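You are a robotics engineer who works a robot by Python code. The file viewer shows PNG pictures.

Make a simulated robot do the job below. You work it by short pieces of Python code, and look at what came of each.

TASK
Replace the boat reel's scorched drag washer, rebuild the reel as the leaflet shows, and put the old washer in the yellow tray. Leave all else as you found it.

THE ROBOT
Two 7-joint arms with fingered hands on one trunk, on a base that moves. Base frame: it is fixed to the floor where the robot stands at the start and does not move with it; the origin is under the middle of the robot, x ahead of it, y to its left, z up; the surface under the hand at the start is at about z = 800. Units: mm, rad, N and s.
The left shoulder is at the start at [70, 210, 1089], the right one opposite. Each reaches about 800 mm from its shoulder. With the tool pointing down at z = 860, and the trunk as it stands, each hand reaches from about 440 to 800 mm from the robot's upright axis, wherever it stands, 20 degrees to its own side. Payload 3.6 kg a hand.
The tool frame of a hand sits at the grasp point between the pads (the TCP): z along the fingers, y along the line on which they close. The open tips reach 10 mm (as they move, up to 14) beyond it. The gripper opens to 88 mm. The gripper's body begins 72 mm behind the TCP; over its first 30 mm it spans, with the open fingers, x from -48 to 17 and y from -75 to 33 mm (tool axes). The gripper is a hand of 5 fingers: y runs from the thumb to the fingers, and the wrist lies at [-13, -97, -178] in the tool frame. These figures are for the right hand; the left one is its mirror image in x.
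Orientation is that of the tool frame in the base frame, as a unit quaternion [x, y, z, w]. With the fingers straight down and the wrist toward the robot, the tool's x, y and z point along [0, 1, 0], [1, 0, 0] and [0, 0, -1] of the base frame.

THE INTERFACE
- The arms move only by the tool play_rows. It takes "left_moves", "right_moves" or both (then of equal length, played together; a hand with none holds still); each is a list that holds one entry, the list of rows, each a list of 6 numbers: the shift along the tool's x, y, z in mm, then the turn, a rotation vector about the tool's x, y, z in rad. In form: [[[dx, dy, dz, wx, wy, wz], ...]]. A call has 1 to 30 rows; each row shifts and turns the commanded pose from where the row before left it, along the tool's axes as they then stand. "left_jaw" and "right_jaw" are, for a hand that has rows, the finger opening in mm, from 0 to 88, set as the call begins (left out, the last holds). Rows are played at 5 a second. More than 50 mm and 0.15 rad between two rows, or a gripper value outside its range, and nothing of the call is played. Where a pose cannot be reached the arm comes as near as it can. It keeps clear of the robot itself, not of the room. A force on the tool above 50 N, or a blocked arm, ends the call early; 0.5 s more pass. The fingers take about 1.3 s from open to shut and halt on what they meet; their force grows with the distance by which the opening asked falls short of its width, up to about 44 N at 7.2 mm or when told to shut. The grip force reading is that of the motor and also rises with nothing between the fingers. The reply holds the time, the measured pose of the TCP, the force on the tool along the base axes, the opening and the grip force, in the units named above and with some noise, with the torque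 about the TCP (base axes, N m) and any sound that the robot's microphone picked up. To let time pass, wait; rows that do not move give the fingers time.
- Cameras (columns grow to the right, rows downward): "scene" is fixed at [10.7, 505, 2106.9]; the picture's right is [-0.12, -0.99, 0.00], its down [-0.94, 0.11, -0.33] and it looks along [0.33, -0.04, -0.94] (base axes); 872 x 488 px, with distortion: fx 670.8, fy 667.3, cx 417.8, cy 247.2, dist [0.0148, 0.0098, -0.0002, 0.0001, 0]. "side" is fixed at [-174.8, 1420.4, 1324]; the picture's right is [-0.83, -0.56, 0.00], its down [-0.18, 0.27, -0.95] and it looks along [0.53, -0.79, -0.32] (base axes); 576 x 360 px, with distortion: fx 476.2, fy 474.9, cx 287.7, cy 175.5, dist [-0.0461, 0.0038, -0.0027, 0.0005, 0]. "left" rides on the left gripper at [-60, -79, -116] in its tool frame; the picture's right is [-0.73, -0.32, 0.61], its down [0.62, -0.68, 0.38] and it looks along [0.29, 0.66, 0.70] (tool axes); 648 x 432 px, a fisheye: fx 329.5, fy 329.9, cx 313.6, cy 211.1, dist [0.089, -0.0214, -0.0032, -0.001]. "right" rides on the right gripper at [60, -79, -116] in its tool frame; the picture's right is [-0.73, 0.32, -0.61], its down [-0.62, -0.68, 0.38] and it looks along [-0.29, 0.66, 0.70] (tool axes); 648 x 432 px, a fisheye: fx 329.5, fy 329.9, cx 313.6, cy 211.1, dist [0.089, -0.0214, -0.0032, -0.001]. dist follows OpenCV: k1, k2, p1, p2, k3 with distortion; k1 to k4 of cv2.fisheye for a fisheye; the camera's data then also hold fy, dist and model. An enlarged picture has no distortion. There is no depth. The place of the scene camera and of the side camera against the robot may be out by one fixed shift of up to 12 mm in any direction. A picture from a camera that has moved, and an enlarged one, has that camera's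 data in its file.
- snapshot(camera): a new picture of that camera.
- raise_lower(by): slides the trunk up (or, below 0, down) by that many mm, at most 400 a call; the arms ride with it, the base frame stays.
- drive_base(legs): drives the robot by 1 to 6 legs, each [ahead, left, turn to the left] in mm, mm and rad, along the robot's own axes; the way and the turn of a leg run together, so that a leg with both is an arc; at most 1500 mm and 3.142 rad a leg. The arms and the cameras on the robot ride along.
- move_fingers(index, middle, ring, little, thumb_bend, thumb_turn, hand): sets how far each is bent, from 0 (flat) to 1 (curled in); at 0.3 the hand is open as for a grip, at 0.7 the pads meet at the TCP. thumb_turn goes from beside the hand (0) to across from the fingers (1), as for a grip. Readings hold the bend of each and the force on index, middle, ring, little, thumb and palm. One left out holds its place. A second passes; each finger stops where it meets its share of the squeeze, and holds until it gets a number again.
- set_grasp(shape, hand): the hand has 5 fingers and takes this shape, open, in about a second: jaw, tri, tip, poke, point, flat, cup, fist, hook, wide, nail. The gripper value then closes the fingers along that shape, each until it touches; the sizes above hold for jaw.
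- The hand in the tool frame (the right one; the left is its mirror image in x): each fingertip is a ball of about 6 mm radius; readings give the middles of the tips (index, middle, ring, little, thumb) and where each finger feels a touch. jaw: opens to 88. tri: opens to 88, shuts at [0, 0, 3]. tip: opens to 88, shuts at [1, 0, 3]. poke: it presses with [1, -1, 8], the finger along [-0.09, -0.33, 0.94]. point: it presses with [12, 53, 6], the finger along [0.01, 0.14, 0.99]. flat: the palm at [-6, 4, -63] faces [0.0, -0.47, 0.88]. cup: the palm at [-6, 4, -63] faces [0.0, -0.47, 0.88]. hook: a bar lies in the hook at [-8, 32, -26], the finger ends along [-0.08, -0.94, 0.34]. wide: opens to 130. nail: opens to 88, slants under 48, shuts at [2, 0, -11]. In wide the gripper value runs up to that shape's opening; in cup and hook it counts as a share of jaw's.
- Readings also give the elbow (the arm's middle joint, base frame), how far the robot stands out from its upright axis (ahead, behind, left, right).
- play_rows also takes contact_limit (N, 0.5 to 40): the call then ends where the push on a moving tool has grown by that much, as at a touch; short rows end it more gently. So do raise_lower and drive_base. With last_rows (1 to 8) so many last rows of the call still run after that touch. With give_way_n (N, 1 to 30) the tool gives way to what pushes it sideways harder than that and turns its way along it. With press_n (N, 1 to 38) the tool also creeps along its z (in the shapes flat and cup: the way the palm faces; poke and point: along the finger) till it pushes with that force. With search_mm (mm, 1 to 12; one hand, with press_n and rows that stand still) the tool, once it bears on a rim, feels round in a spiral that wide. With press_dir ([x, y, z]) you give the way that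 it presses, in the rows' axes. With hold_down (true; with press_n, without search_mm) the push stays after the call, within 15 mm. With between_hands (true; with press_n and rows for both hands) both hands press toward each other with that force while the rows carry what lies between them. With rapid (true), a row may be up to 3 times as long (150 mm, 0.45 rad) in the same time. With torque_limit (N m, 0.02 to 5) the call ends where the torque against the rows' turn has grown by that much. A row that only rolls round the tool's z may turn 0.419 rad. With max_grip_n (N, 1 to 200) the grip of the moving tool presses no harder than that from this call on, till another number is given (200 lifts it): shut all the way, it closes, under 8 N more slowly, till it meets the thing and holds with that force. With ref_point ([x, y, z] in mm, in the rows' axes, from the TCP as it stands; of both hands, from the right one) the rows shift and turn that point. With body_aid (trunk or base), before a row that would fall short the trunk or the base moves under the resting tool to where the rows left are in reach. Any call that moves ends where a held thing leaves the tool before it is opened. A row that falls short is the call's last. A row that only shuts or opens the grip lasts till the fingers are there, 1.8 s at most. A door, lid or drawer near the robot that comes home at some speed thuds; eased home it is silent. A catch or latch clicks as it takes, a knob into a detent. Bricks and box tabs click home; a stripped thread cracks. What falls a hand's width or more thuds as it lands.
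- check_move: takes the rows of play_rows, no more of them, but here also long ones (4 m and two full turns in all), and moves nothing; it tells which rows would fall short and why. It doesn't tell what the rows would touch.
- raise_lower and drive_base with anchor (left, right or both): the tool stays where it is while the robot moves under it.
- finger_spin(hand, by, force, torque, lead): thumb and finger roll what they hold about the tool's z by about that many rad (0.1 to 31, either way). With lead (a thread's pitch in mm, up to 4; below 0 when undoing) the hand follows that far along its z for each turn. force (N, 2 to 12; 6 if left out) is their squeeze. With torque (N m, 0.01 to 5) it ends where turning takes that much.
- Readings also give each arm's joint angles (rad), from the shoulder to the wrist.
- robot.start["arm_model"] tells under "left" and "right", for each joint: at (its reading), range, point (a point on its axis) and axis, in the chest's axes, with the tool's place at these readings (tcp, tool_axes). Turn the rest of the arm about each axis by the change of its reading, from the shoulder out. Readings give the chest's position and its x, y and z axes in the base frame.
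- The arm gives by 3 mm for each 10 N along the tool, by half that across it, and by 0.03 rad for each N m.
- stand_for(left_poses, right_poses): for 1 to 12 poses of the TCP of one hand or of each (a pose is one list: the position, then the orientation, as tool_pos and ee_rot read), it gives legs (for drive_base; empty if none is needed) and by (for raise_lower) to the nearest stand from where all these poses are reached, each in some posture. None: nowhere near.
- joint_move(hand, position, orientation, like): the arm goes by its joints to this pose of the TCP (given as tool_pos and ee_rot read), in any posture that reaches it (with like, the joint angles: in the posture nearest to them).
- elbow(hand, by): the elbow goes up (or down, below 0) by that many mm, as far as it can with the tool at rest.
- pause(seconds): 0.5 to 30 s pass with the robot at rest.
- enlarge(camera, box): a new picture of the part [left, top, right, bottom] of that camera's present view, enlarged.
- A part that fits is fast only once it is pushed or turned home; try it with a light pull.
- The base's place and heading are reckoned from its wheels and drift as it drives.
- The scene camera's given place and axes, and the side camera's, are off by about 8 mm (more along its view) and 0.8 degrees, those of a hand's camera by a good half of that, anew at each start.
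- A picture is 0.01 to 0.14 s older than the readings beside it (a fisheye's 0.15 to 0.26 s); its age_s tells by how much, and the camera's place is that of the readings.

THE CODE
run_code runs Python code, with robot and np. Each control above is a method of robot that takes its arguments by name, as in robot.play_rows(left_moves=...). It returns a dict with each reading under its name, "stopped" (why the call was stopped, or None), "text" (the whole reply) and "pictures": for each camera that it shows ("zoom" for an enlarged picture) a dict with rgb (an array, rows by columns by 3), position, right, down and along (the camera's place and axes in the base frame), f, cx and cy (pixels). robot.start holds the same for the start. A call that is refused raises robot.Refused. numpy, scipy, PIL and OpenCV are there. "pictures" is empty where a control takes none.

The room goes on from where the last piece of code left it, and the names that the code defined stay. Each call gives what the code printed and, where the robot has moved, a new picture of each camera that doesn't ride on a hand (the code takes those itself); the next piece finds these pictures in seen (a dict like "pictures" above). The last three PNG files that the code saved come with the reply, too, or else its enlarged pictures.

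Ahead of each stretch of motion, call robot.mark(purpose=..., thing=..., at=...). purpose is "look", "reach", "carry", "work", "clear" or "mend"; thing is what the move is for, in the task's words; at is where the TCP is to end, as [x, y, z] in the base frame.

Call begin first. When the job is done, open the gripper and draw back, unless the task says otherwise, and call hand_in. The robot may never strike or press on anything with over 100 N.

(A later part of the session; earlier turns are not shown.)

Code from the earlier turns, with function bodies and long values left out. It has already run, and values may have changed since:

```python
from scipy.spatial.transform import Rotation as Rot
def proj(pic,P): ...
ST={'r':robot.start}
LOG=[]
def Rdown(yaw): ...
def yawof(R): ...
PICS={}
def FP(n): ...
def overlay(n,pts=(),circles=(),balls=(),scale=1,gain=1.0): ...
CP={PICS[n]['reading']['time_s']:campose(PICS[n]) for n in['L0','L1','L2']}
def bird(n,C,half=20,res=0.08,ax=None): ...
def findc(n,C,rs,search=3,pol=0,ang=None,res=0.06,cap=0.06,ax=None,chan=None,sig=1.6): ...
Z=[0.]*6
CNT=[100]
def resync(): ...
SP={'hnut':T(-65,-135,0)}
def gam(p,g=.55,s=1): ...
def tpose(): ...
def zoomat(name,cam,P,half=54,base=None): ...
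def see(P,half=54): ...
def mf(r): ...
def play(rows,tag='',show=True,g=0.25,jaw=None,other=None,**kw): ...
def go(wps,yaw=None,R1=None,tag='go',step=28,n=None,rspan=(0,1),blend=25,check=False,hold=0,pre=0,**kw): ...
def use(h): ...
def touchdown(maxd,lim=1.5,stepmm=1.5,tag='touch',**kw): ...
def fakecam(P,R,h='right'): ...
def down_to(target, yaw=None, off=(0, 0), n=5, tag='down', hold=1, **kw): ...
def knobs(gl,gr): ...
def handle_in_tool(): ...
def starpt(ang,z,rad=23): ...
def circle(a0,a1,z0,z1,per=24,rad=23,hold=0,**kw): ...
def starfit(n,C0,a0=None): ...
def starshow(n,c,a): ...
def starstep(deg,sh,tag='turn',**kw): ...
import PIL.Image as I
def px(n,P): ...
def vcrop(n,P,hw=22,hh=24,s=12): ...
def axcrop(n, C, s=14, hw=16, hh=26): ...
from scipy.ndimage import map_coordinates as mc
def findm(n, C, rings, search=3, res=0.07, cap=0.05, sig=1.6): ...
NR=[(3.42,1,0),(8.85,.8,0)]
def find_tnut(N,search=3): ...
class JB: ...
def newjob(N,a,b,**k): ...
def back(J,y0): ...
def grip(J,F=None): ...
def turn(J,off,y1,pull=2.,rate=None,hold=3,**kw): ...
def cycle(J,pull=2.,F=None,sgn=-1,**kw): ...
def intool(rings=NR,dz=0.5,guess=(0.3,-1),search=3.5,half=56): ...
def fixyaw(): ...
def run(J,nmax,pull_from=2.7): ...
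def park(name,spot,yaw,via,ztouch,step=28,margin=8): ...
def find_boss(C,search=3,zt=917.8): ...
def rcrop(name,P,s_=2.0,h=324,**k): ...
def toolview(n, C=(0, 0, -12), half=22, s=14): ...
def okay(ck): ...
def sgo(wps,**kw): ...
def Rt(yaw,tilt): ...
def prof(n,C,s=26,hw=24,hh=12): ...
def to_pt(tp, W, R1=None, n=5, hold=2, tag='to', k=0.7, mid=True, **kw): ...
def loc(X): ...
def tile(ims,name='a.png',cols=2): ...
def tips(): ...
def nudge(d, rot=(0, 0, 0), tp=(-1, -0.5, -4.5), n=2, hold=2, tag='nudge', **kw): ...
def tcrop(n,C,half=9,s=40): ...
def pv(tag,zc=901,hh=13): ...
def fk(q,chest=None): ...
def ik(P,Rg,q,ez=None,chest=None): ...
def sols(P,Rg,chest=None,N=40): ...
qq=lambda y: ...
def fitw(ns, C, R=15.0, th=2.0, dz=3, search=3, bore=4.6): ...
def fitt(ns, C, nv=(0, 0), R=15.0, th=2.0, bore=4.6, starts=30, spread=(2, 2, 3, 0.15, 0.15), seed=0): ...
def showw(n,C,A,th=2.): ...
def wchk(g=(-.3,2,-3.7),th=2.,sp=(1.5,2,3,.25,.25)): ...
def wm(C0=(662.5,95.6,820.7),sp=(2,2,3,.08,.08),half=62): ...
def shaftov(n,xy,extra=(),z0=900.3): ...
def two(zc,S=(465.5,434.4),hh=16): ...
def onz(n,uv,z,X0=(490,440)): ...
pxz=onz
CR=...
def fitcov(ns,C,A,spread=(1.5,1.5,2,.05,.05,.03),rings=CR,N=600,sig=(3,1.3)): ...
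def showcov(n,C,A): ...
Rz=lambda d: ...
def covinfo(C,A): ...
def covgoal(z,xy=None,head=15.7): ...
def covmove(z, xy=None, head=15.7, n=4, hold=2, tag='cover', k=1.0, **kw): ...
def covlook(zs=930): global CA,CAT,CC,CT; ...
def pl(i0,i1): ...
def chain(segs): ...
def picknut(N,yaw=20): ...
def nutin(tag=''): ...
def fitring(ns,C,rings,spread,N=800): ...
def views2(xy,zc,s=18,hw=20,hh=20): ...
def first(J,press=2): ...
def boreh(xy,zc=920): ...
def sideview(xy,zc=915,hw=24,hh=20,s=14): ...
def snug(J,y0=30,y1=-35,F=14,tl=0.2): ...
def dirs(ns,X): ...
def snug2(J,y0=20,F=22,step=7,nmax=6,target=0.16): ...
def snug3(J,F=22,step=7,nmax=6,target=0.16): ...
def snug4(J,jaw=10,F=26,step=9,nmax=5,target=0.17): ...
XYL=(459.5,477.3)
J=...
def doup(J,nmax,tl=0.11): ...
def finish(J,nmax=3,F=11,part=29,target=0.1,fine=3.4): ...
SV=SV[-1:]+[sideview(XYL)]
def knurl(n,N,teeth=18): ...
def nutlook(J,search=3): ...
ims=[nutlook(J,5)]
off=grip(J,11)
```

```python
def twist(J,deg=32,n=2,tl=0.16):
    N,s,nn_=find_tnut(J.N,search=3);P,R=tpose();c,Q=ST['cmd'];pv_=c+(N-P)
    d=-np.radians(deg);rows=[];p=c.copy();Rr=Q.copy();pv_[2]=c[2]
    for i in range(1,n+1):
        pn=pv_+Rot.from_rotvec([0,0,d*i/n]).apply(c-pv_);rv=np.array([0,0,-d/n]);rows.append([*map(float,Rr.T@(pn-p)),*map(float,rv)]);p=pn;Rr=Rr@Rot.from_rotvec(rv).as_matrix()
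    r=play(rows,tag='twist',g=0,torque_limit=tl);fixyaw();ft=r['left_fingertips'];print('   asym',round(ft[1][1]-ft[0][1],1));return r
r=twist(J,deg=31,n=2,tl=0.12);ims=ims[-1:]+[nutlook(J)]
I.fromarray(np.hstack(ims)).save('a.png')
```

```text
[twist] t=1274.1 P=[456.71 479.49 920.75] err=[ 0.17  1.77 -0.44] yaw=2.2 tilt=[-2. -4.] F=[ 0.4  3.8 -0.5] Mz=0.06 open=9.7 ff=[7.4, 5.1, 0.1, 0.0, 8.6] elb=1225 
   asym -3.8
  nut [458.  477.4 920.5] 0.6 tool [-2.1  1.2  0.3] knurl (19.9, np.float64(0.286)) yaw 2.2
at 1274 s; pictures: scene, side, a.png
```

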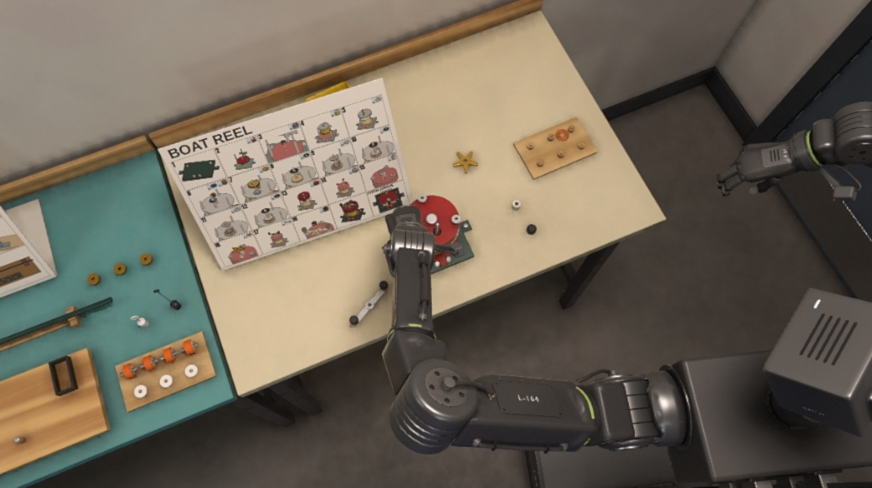

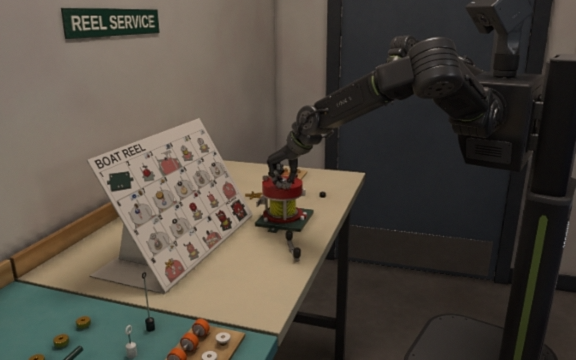

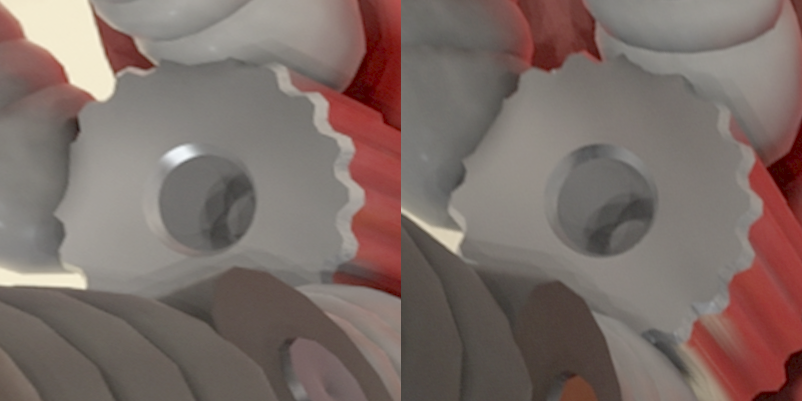

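```python
rows_=[]
for k,p_ in PICS.items():
    if not k.startswith('L') or 'reading' not in p_: continue
    t=p_['reading']['time_s']
    if t not in CP: continue
    P_,R_=CP[t][:2]
    if not(917<P_[2]<927) or p_['reading'].get('left_shape')!='tri' or p_['reading']['left_opening']<20: continue
    for nm,xy in (('L',(458,477)),('R',(482,395)),('F',(534.5,455.5))):
        if np.linalg.norm(P_[:2]-xy)<8 and np.asarray(p_['rgb']).shape[0]==648: rows_.append((nm,t,k,P_,R_))
for nm in 'LRF':
    out=[]
    for nm_,t,k,P_,R_ in rows_:
        if nm_!=nm: continue
        try:
            N,s=findm(k,[P_[0],P_[1],P_[2]],NR,search=4);kk=knurl(k,N);out.append(f"{t:.0f}:{kk[0]}({kk[1]:.2f})")
        except Exception as e: pass
    print(nm,' '.join(out))
```

```text
L 410:18.9(0.55) 410:18.8(0.55) 419:0.3(0.52) 427:12.2(0.62) 434:13.4(0.67) 443:17.3(0.66) 451:1.1(0.61) 458:6.5(0.56) 465:2.3(0.57) 472:13.2(0.62) 479:9.8(0.62) 485:17.5(0.50) 1179:19.2(0.51) 1186:14.0(0.51) 1194:8.0(0.44) 1201:9.7(0.41) 1210:16.7(0.43) 1217:18.3(0.52) 1225:11.4(0.48) 1232:13.9(0.44) 1240:12.7(0.39) 1248:1.9(0.45) 1258:16.2(0.41) 1270:2.0(0.46) 1270:2.1(0.45)
R 503:17.7(0.58) 512:10.1(0.60) 519:11.5(0.62) 527:16.6(0.61) 535:3.8(0.54) 542:15.2(0.56) 549:5.2(0.61) 556:6.1(0.54) 564:16.2(0.58) 572:19.4(0.55) 578:5.0(0.58) 954:15.2(0.44) 960:17.6(0.40) 969:6.1(0.46) 976:18.5(0.57) 983:5.8(0.45) 991:2.2(0.43) 998:10.8(0.44) 1005:18.9(0.42) 1012:5.1(0.47) 1018:13.1(0.45) 1025:0.6(0.48) 1032:12.8(0.54) 1040:5.0(0.49) 1047:0.2(0.03)
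F 595:18.1(0.50) 603:4.2(0.56) 611:11.8(0.54) 618:2.4(0.56) 625:8.2(0.54) 633:18.1(0.56) 640:17.9(0.52) 648:4.1(0.54) 655:11.2(0.51) 662:3.0(0.51) 670:15.6(0.50) 1066:5.3(0.44) 1073:1.7(0.39) 1080:1.3(0.45) 1088:12.6(0.50) 1096:1.8(0.47) 1103:10.0(0.50) 1112:1.4(0.43) 1120:4.6(0.37) 1132:11.0(0.41) 1142:0.9(0.14) 1142:1.0(0.14) 1142:1.0(0.13) 1143:1.3(0.55) 1151:2.3(0.09) 1151:0.8(0.52)
at 1274 s; pictures: none, as the robot has not moved
```

```python
for nm_,t,k,P_,R_ in rows_:
    if nm_=='R' and t>1039:
        N,s=findm(k,[482,394.5,920.5],NR,search=5);print(t,k,np.round(N,1),s,knurl(k,N))
    if nm_=='F' and t>1140:
        N,s=findm(k,[534.5,455,920.2],NR,search=6);print(t,k,np.round(N,1),s,knurl(k,N))
    if t in [x[1] for x in rows_ if x[1] in (min(y[1] for y in rows_ if y[0]==nm_),)]:
        N,s=findm(k,[P_[0],P_[1],920.7],NR,search=5);print('first',nm_,t,k,np.round(N,1),s,knurl(k,N))
```

```text
first L 410.4 L227 [457.9 476.2 920.7] 0.65 (18.9, np.float64(0.612))
first L 410.4 L229 [457.9 476.2 920.7] 0.65 (18.8, np.float64(0.609))
first R 503.3 L254 [482.1 395.  920.7] 0.64 (17.7, np.float64(0.578))
first F 595.4 L274 [534.8 454.6 920.7] 0.63 (18.1, np.float64(0.498))
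1039.7 L466 [480.3 394.1 920.5] 0.63 (5.0, np.float64(0.516))
1047.2 L472 [483.9 394.9 920.5] 0.64 (1.8, np.float64(0.611))
1142.2 L496 [533.2 452.3 920.2] 0.53 (1.2, np.float64(0.547))
1142.2 L497 [533.2 452.3 920.2] 0.53 (1.2, np.float64(0.549))
1142.2 L498 [533.2 452.3 920.2] 0.53 (1.2, np.float64(0.545))
1142.9 L499 [534.6 451.1 920.2] 0.63 (1.3, np.float64(0.562))
1150.7 L501 [534.5 457.9 920.2] 0.53 (0.4, np.float64(0.416))
1151.4 L502 [534.4 459.2 920.2] 0.59 (0.8, np.float64(0.532))
at 1274 s; pictures: none, as the robot has not moved
```

```python
robot.mark(purpose='clear',thing='thumb nut',at=[457,478,960])
r=play([Z],tag='open',jaw=25,g=0);resync()
p=SP['sleeve']
r=sgo([[456.7,479,945],[462,470,966],[475,435,966]],yaw=5,step=20,hold=2,blend=10)
n=see([488,440,910],half=120)
CC,CA,s=fitcov([n],np.array([490.5,441.8,909]),Rz(16),spread=(3,3,2,.04,.04,.04),N=2500,rings=CR[:2]);print(s);covinfo(CC,CA)
CNT[0]+=1;rn='R%d'%CNT[0];zoomat(rn,'right',[490,442,880],half=54)
tile([showcov(n,CC,CA),gam(FP(rn))],'a.png',cols=2)
ii=[i for i,l in enumerate(LOG) if 'left_tool_pos' in l[1] and np.linalg.norm(np.array(l[1]['left_tool_pos'][:2])-p[:2])<8 and l[1]['left_tool_pos'][2]<830];pl(ii[0]-4,ii[-1]+1)
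```

```text
[open] t=1275.8 P=[456.85 479.7  920.88] err=[ 0.31  1.98 -0.31] yaw=2.1 tilt=[-2. -3.] F=[ 0.08  1.55 -0.34] Mz=0.0 open=25.4 ff=[0.1, 0.0, 0.0, 0.0, 0.1] elb=1228 
[go] t=1277.7 P=[474.14 433.   965.52] err=[-0.86 -2.   -0.48] yaw=5.0 tilt=[6. 5.] F=[ 0.27  0.03 -0.04] Mz=-0.04 open=25.4 ff=[0.0, 0.0, 0.1, 0.0, 0.0] elb=1275 
0.72
cover [489.  440.9 908. ] axis 16.3 normal deg [-0.1  0. ] in tool [ 6.3 15.1 57.6]
297 snatch 755.2 [464.2 433.  932.1] -30 tri 6.6 0.7 0.8 1.8 Mz 0.01 [-0.4  1.5  0.5  1.8  1.8 -1.  -0.4] 1087 
298 lift 757.2 [464.4 432.4 971.3] -30 tri 3.0 0.7 0.6 0.9 Mz 0.01 [-0.4  1.6  0.5  1.8  1.8 -1.1 -0.4] 1101 
299  758.2 [465.2 433.2 969.4] -30 tri 3.0 0.8 0.6 0.9 Mz 0.0 [-0.4  1.6  0.5  1.8  1.8 -1.1 -0.4] 1101 
300 carry 762.2 [540.8 257.  833.3] 10 tri 3.0 0.7 0.5 0.9 Mz -0.01 [-1.1  2.3  0.6  2.   0.8 -0.8  1.7] 1185 
301 touch 764.0 [540.5 257.3 823.4] 10 tri 3.0 0.8 0.5 1.1 Mz -0.01 [-1.1  2.3  0.6  1.9  0.8 -0.8  1.7] 1180 
302 open 765.6 [540.6 257.3 823.7] 10 tri 20.1 0.0 0.1 0.1 Mz 0.01 [-1.1  2.3  0.6  1.9  0.8 -0.8  1.7] 1177
at 1278 s; pictures: scene, side, a.png
```

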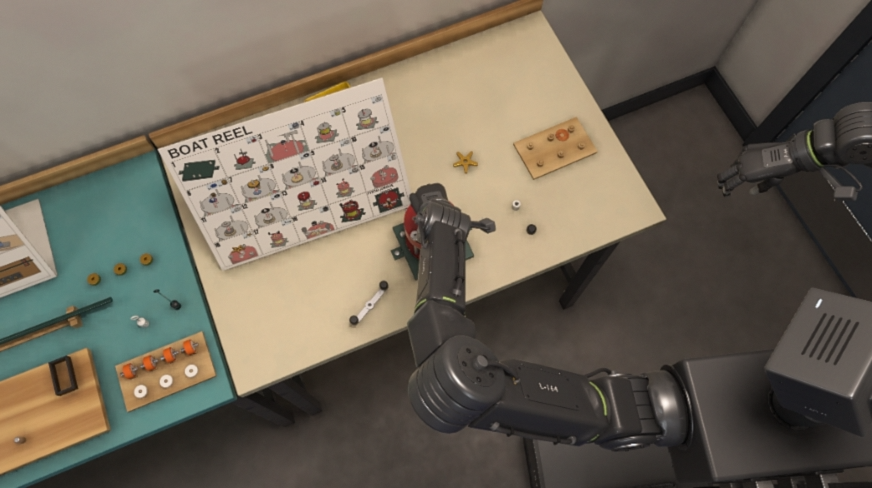

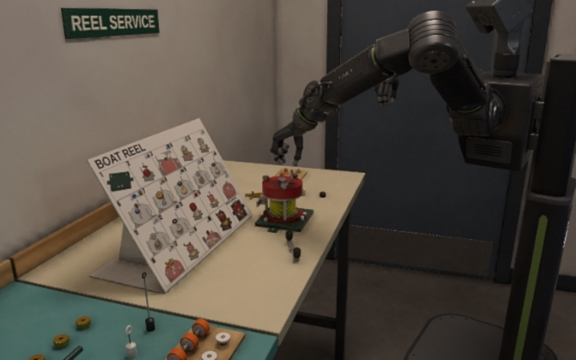

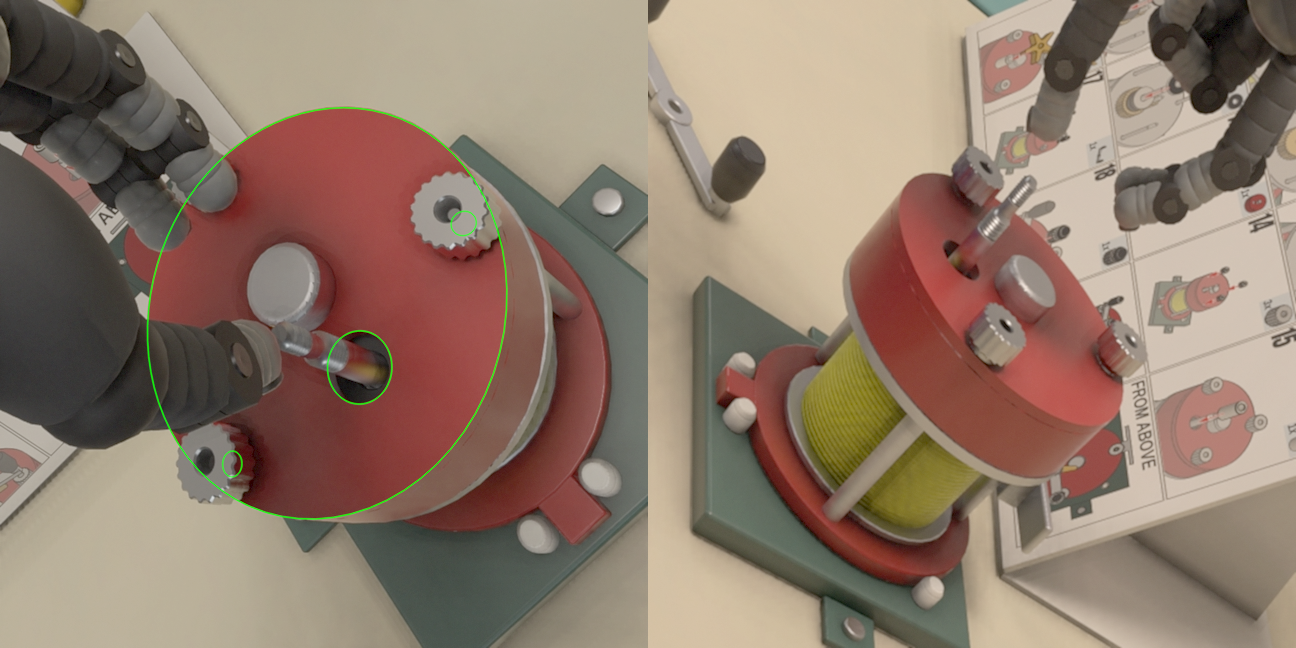

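```python
tip,rr,sc_=findc(n,pxz(n,(286,335),944.7),np.arange(1.7,2.4,.1),search=1.2);print('tip',tip,rr,sc_,'hole',CC+CA@np.array([-26.1,0,0]))
robot.mark(purpose='reach',thing='spacer sleeve',at=[541.6,257,812.8])
r=sgo([[500,360,955],[536,265,890],[*p[:2],843]],yaw=10,step=26,hold=2,jaw=23,blend=20)
SR=[(8.,1,0),(4.7,1,0)]
n=see([*p[:2],822.3],half=56);N,s=findm(n,[*p[:2],822.3],SR,search=5);print(N,s,loc(N),r['left_joint angles'])
I.fromarray(gam(overlay(n,circles=[(N,8),(N,4.7),(N-[0,0,20],8)]))).save('a.png')
```

```text
tip [462.08 431.11 944.7 ] 1.76 0.39 hole [463.94 433.55 908.01]
[go] t=1281.0 P=[541.82 255.22 842.48] err=[ 0.22 -1.98 -0.52] yaw=9.8 tilt=[-3.  5.] F=[-0.17 -0.46  0.04] Mz=0.02 open=24.1 ff=[0.0, 0.0, 0.0, 0.0, 0.1] elb=1208 
[539.92 254.71 822.3 ] 0.37 [-0.28 -1.91 20.18] [-0.951, 2.403, 0.485, 1.965, 0.911, -0.724, 1.728]
at 1281 s; pictures: scene, side, a.png
```

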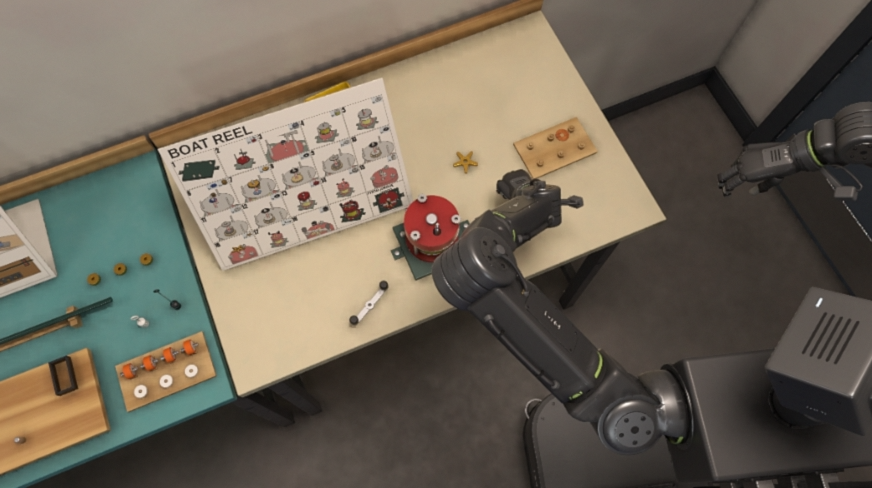

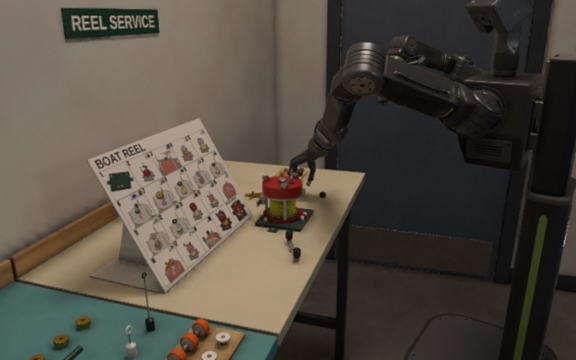

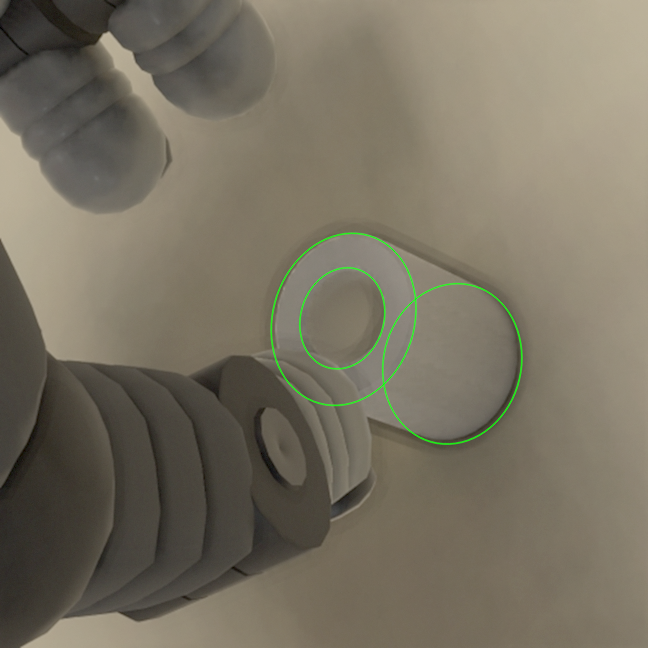

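```python
r=down_to([N[0],N[1],813.6],yaw=10,off=(0,0.6),n=5,hold=2)
n=see([*N[:2],822.3],half=56);N,s=findm(n,[*N[:2],822.3],SR,search=3);print(N,s,loc(N))
I.fromarray(gam(overlay(n,circles=[(N,8),(N,4.7),(N-[0,0,20],8)]))).save('a.png')
SH=np.array([463.2,432.6])
print(go([[*N[:2],850],[520,300,925],[472,415,966],[*SH,964]],yaw=10,step=32,check=True))
```

```text
[down] t=1282.5 P=[540.13 254.48 813.76] err=[ 0.92 -1.17 -0.11] yaw=10.2 tilt=[4. 3.] F=[-0.15  0.1  -0.22] Mz=-0.05 open=24.1 ff=[0.0, 0.0, 0.1, 0.0, 0.0] elb=1190 
[539.78 255.03 822.3 ] 0.35 [ 0.62 -0.2  -8.54]
every row is in reach
at 1283 s; pictures: scene, side, a.png
```

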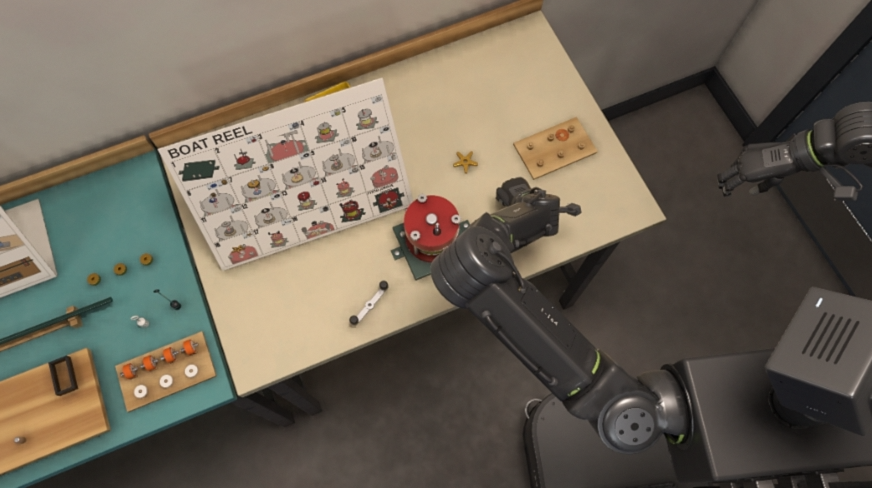

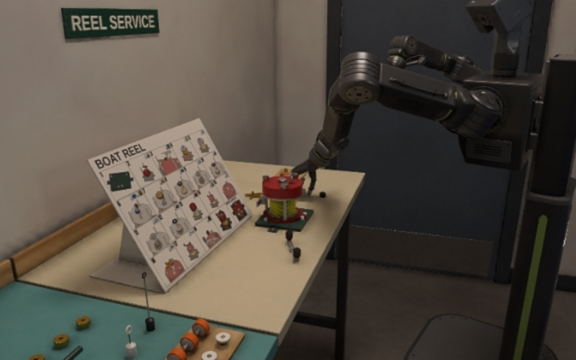

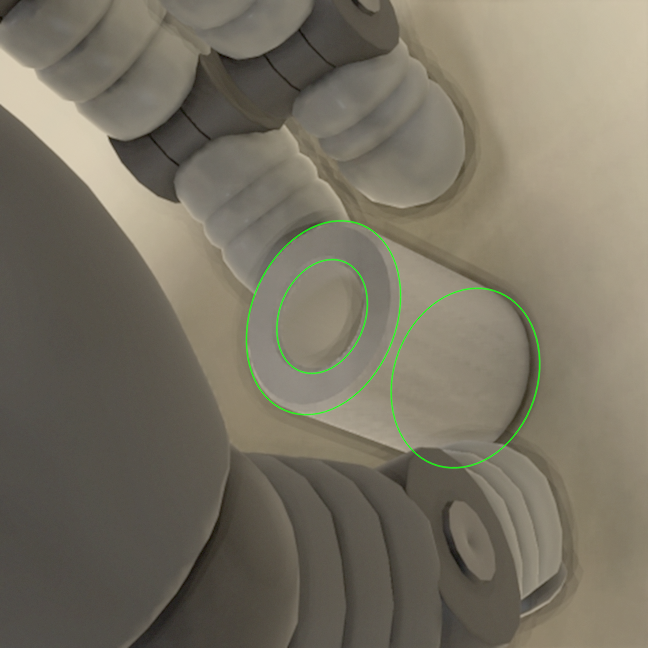

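```python
r=play([Z,Z],tag='close',jaw=6,max_grip_n=8,g=0);print(r['left_fingertips'],r['left_touch'])
SRG=[((0,0,0),8.,1.),((0,0,0),4.7,1.)]
def slook(g=(0,.6,-8.5)):
    P,R=tpose();g=P+R@np.array(g);n=see(g+[0,0,-6],half=60);N,s=findm(n,g,SR,search=4);print('sleeve top',np.round(N,1),s,np.round(loc(N),1))
    I.fromarray(gam(overlay(n,circles=[(N,8),(N,4.7),(N-[0,0,19],8)]))).save('a.png');return n,N
n,N=slook()
```

```text
[close] t=1284.2 P=[540.16 254.67 813.95] err=[ 0.72 -0.69  0.1 ] yaw=10.2 tilt=[4. 3.] F=[ 0.04 -0.15  0.12] Mz=0.0 open=10.5 ff=[3.2, 3.8, 0.0, 0.1, 6.3] elb=1190 
[[-6.9, 8.8, 2.6], [7.9, 11.2, 3.4], [20.0, -5.5, -53.1], [30.3, -4.7, -58.6], [-0.6, -11.6, 2.2]] [[-4.5, 7.2, 3.1], [6.0, 7.9, 3.2], None, None, [0.5, -7.3, 2.4]]
sleeve top [541.8 256.4 822.5] 0.43 [ 1.4  2.  -8.5]
at 1284 s; pictures: scene, side, a.png
```

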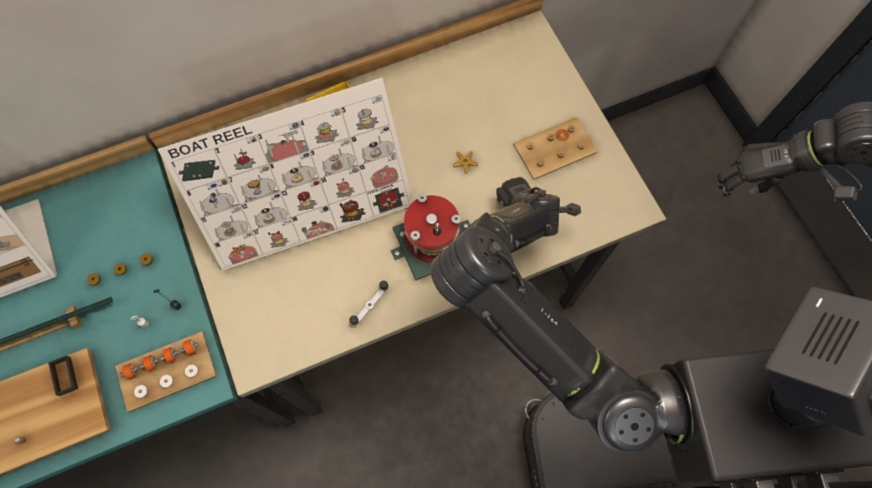

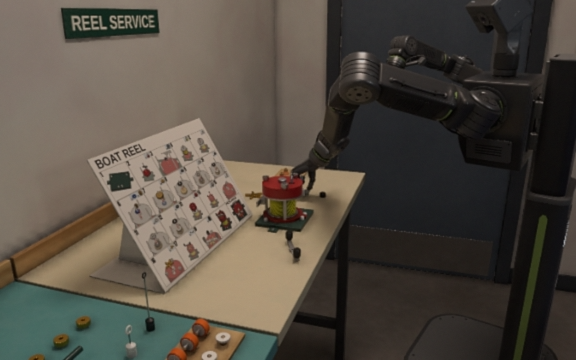

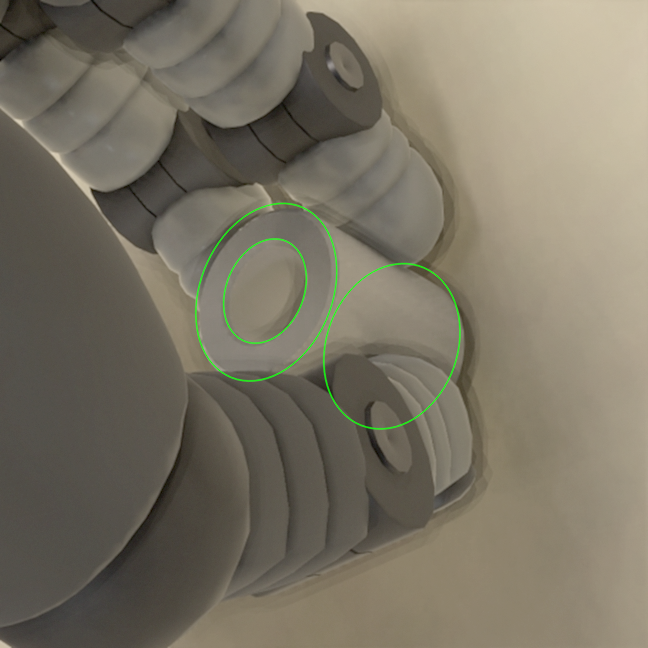

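```python
Rg=Rdown(np.radians(-5));G=np.r_[SH,964]-Rg@[1.2,1.5,0]
robot.mark(purpose='carry',thing='spacer sleeve',at=[float(G[0]),float(G[1]),929])
r=sgo([[540,255,850],[522,298,925],[472,415,968],G],yaw=-5,step=28,hold=2,blend=20)
print(r['left_fingertips'],r['left_touch'])
n,N=slook((1,1.5,-8))
n2,rn=views2(SH,955);dirs([rn,n2],[*SH,950])
```

```text
[go] t=1287.5 P=[462.15 430.63 964.04] err=[ 0.55 -0.91  0.04] yaw=-4.6 tilt=[-2. -4.] F=[-0.07  0.    0.26] Mz=-0.03 open=10.1 ff=[2.9, 4.5, 0.1, 0.1, 6.4] elb=1204 
[[-8.0, 8.1, 3.1], [7.9, 11.2, 3.4], [20.5, -3.6, -54.7], [31.0, -4.1, -60.2], [1.1, -11.1, 2.0]] [[-4.4, 7.4, 3.2], [6.2, 8.7, 3.2], None, None, [1.1, -7.1, 1.8]]
sleeve top [464.6 433.1 972. ] 0.63 [ 2.7  2.2 -8. ]
R539 d [0.19 0.98] e [ 0.98 -0.19] tan 0.37
L540 d [0.84 0.54] e [ 0.54 -0.84] tan 1.29
at 1288 s; pictures: scene, side, a.png, b.png
```

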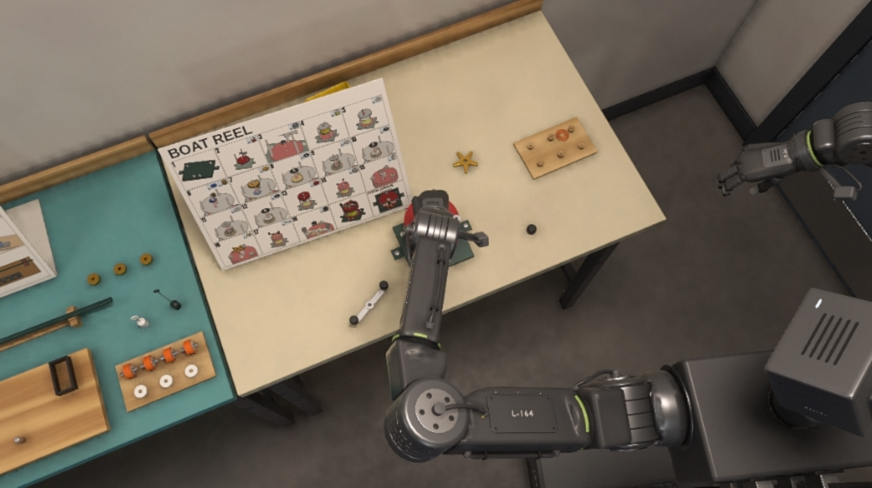

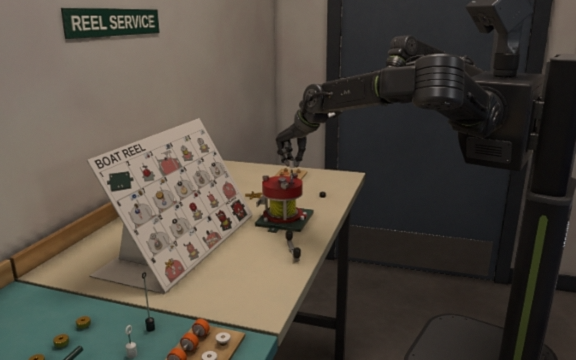

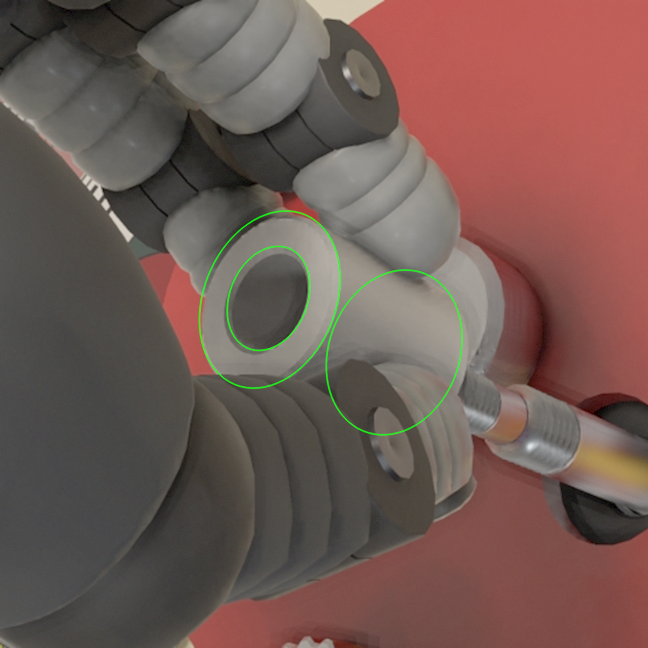

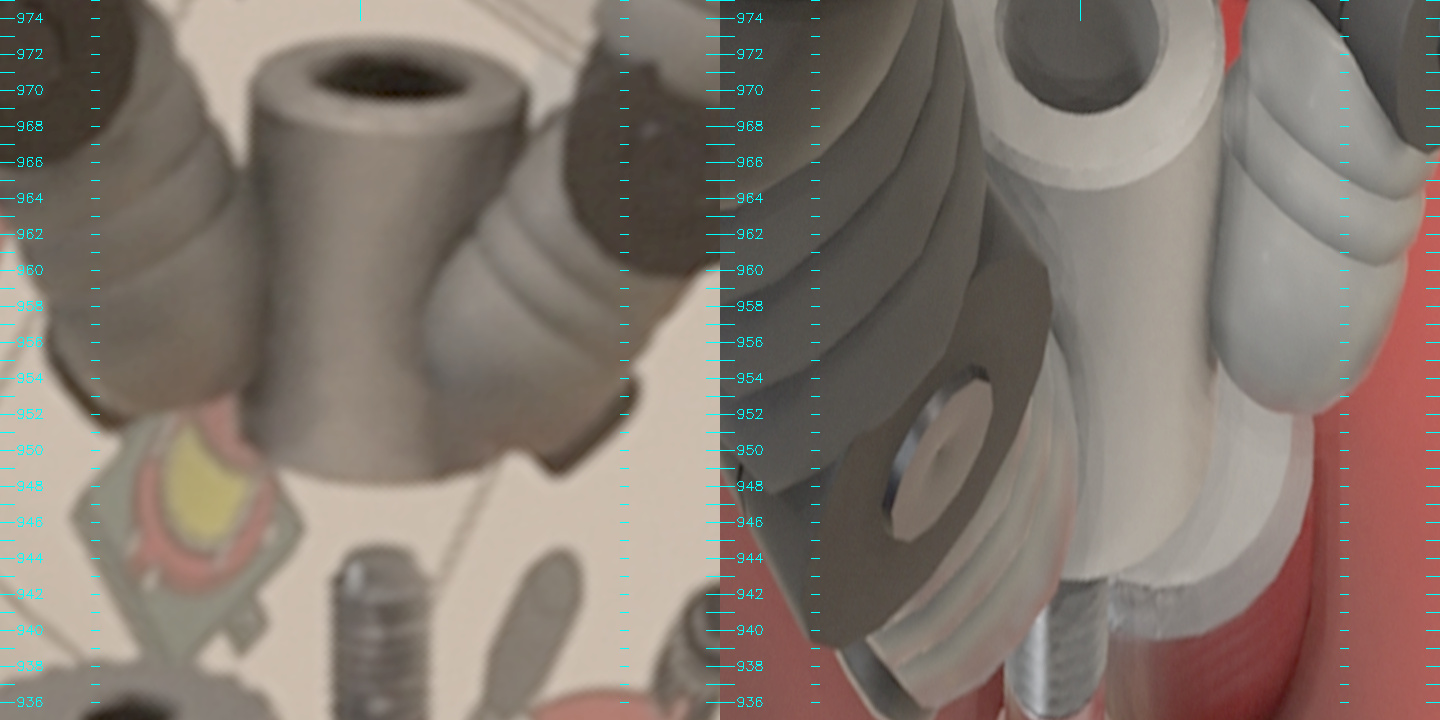

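```python
R_=ST['cmd'][1]
rows=[[*map(float,R_.T@np.array(d,float)),0,0,0] for d in [(0,.6,-2),(-.2,.3,-3)]+[(0,0,-4.2)]*7]
r=play(rows+[Z],tag='thread',contact_limit=1.8);print(r['left_fingertips'])
n2,rn=views2(SH,922)
tile([gam(FP(n2)),gam(FP(rn))],'a.png',cols=2)
```

```text
[thread] t=1289.6 P=[461.59 431.97 942.01] err=[ 0.05 -0.23 12.4 ] yaw=-4.6 tilt=[-2. -2.] F=[-0.3 -0.2  0.7] Mz=-0.02 open=8.9 ff=[1.9, 2.8, 0.1, 0.0, 3.5] elb=1197 ["stopped in row 8 (left hand): the force on the tool changed by as much as was asked; the commanded pose now lies on the row's line, as far along as the tool got"]
[[-6.8, 5.9, 1.6], [7.6, 9.0, 2.7], [20.9, -3.3, -55.4], [31.0, -4.1, -60.2], [-0.4, -7.8, 0.8]]
at 1290 s; pictures: scene, side, b.png, a.png
```

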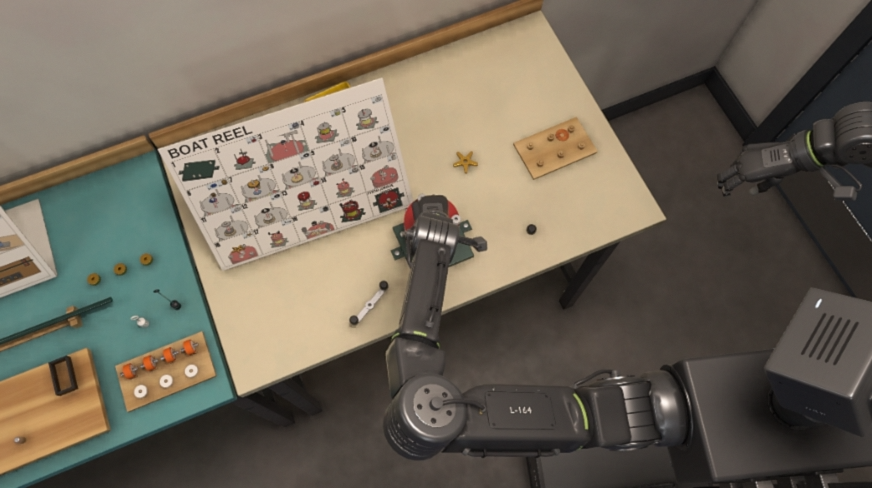

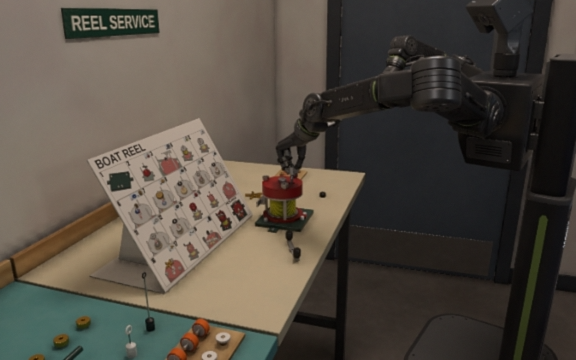

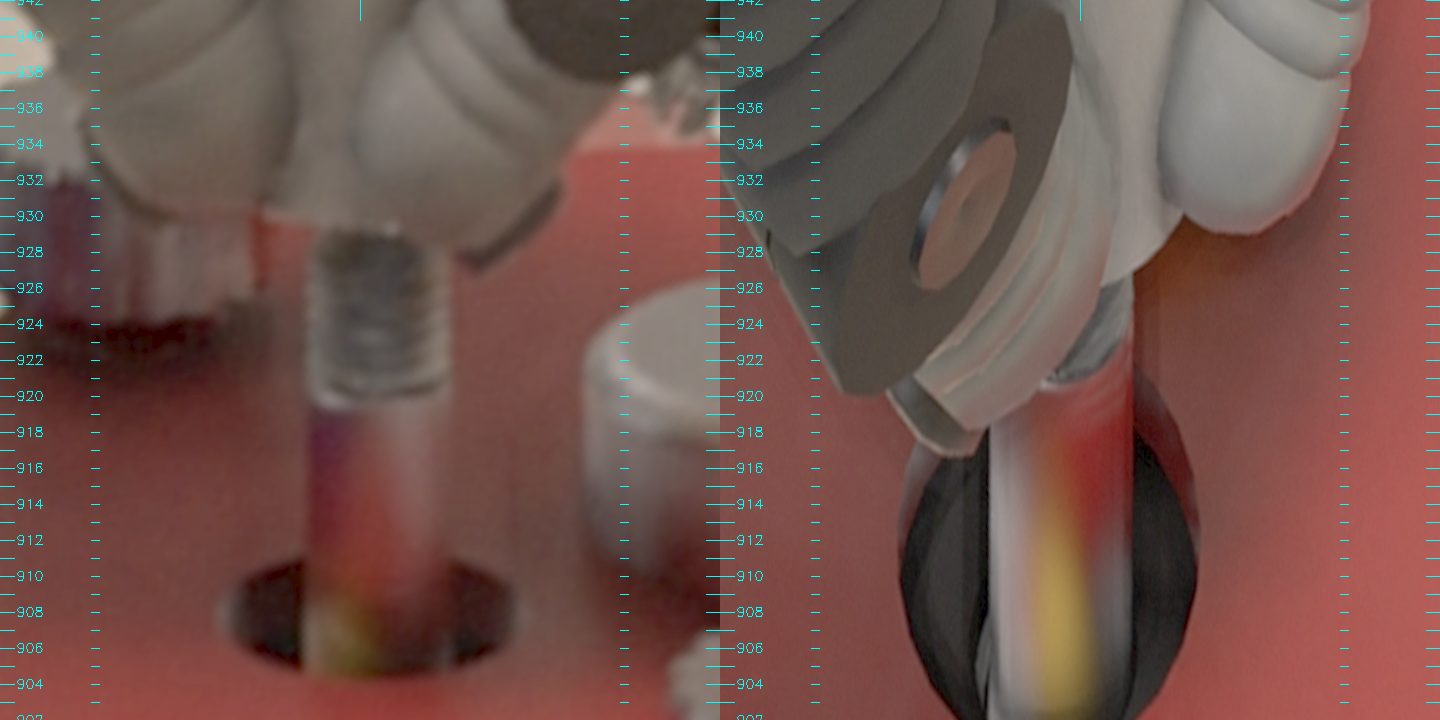

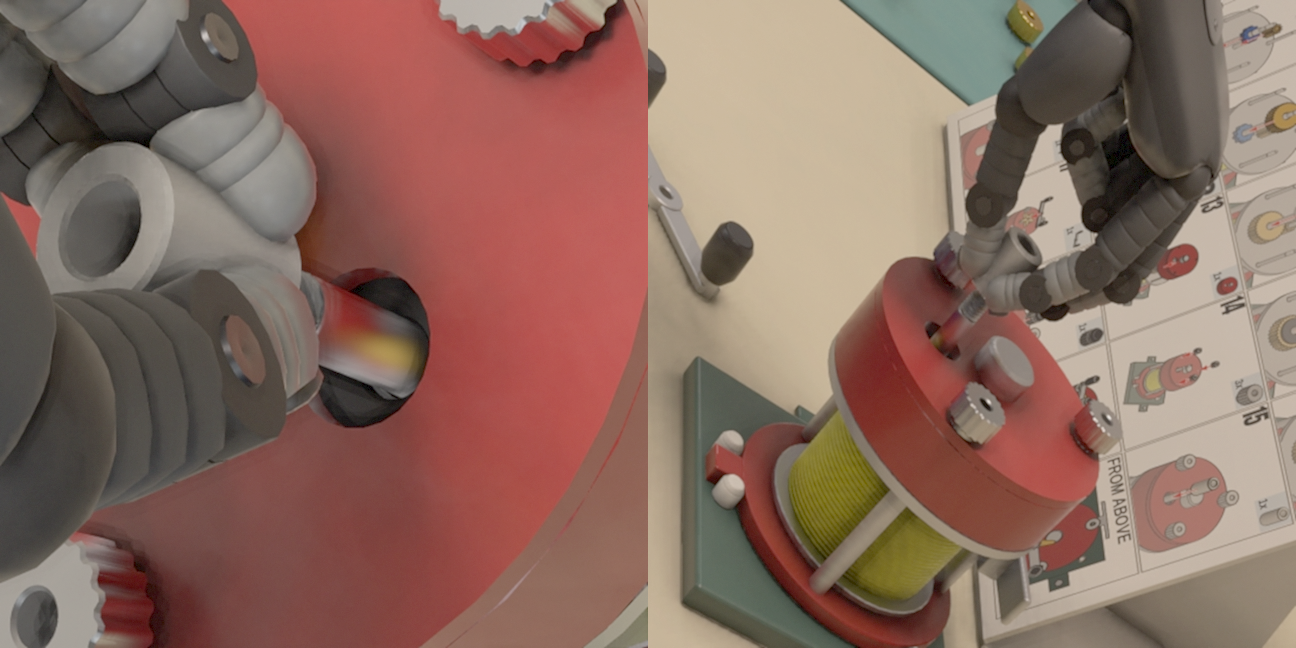

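```python
robot.mark(purpose='clear',thing='spacer sleeve',at=[462,432,942])
r=play([Z,Z],tag='open',jaw=22)
n2,rn=views2(SH,922)
tile([gam(FP(n2)),gam(FP(rn))],'a.png',cols=2)
```

```text
[open] t=1291.2 P=[461.21 431.8  942.03] err=[-0.38 -0.17  0.02] yaw=-4.6 tilt=[-2. -4.] F=[ 0.11  0.07 -0.1 ] Mz=-0.02 open=22.5 ff=[0.0, 0.1, 0.0, 0.1, 0.0] elb=1198
at 1291 s; pictures: scene, side, b.png, a.png
```

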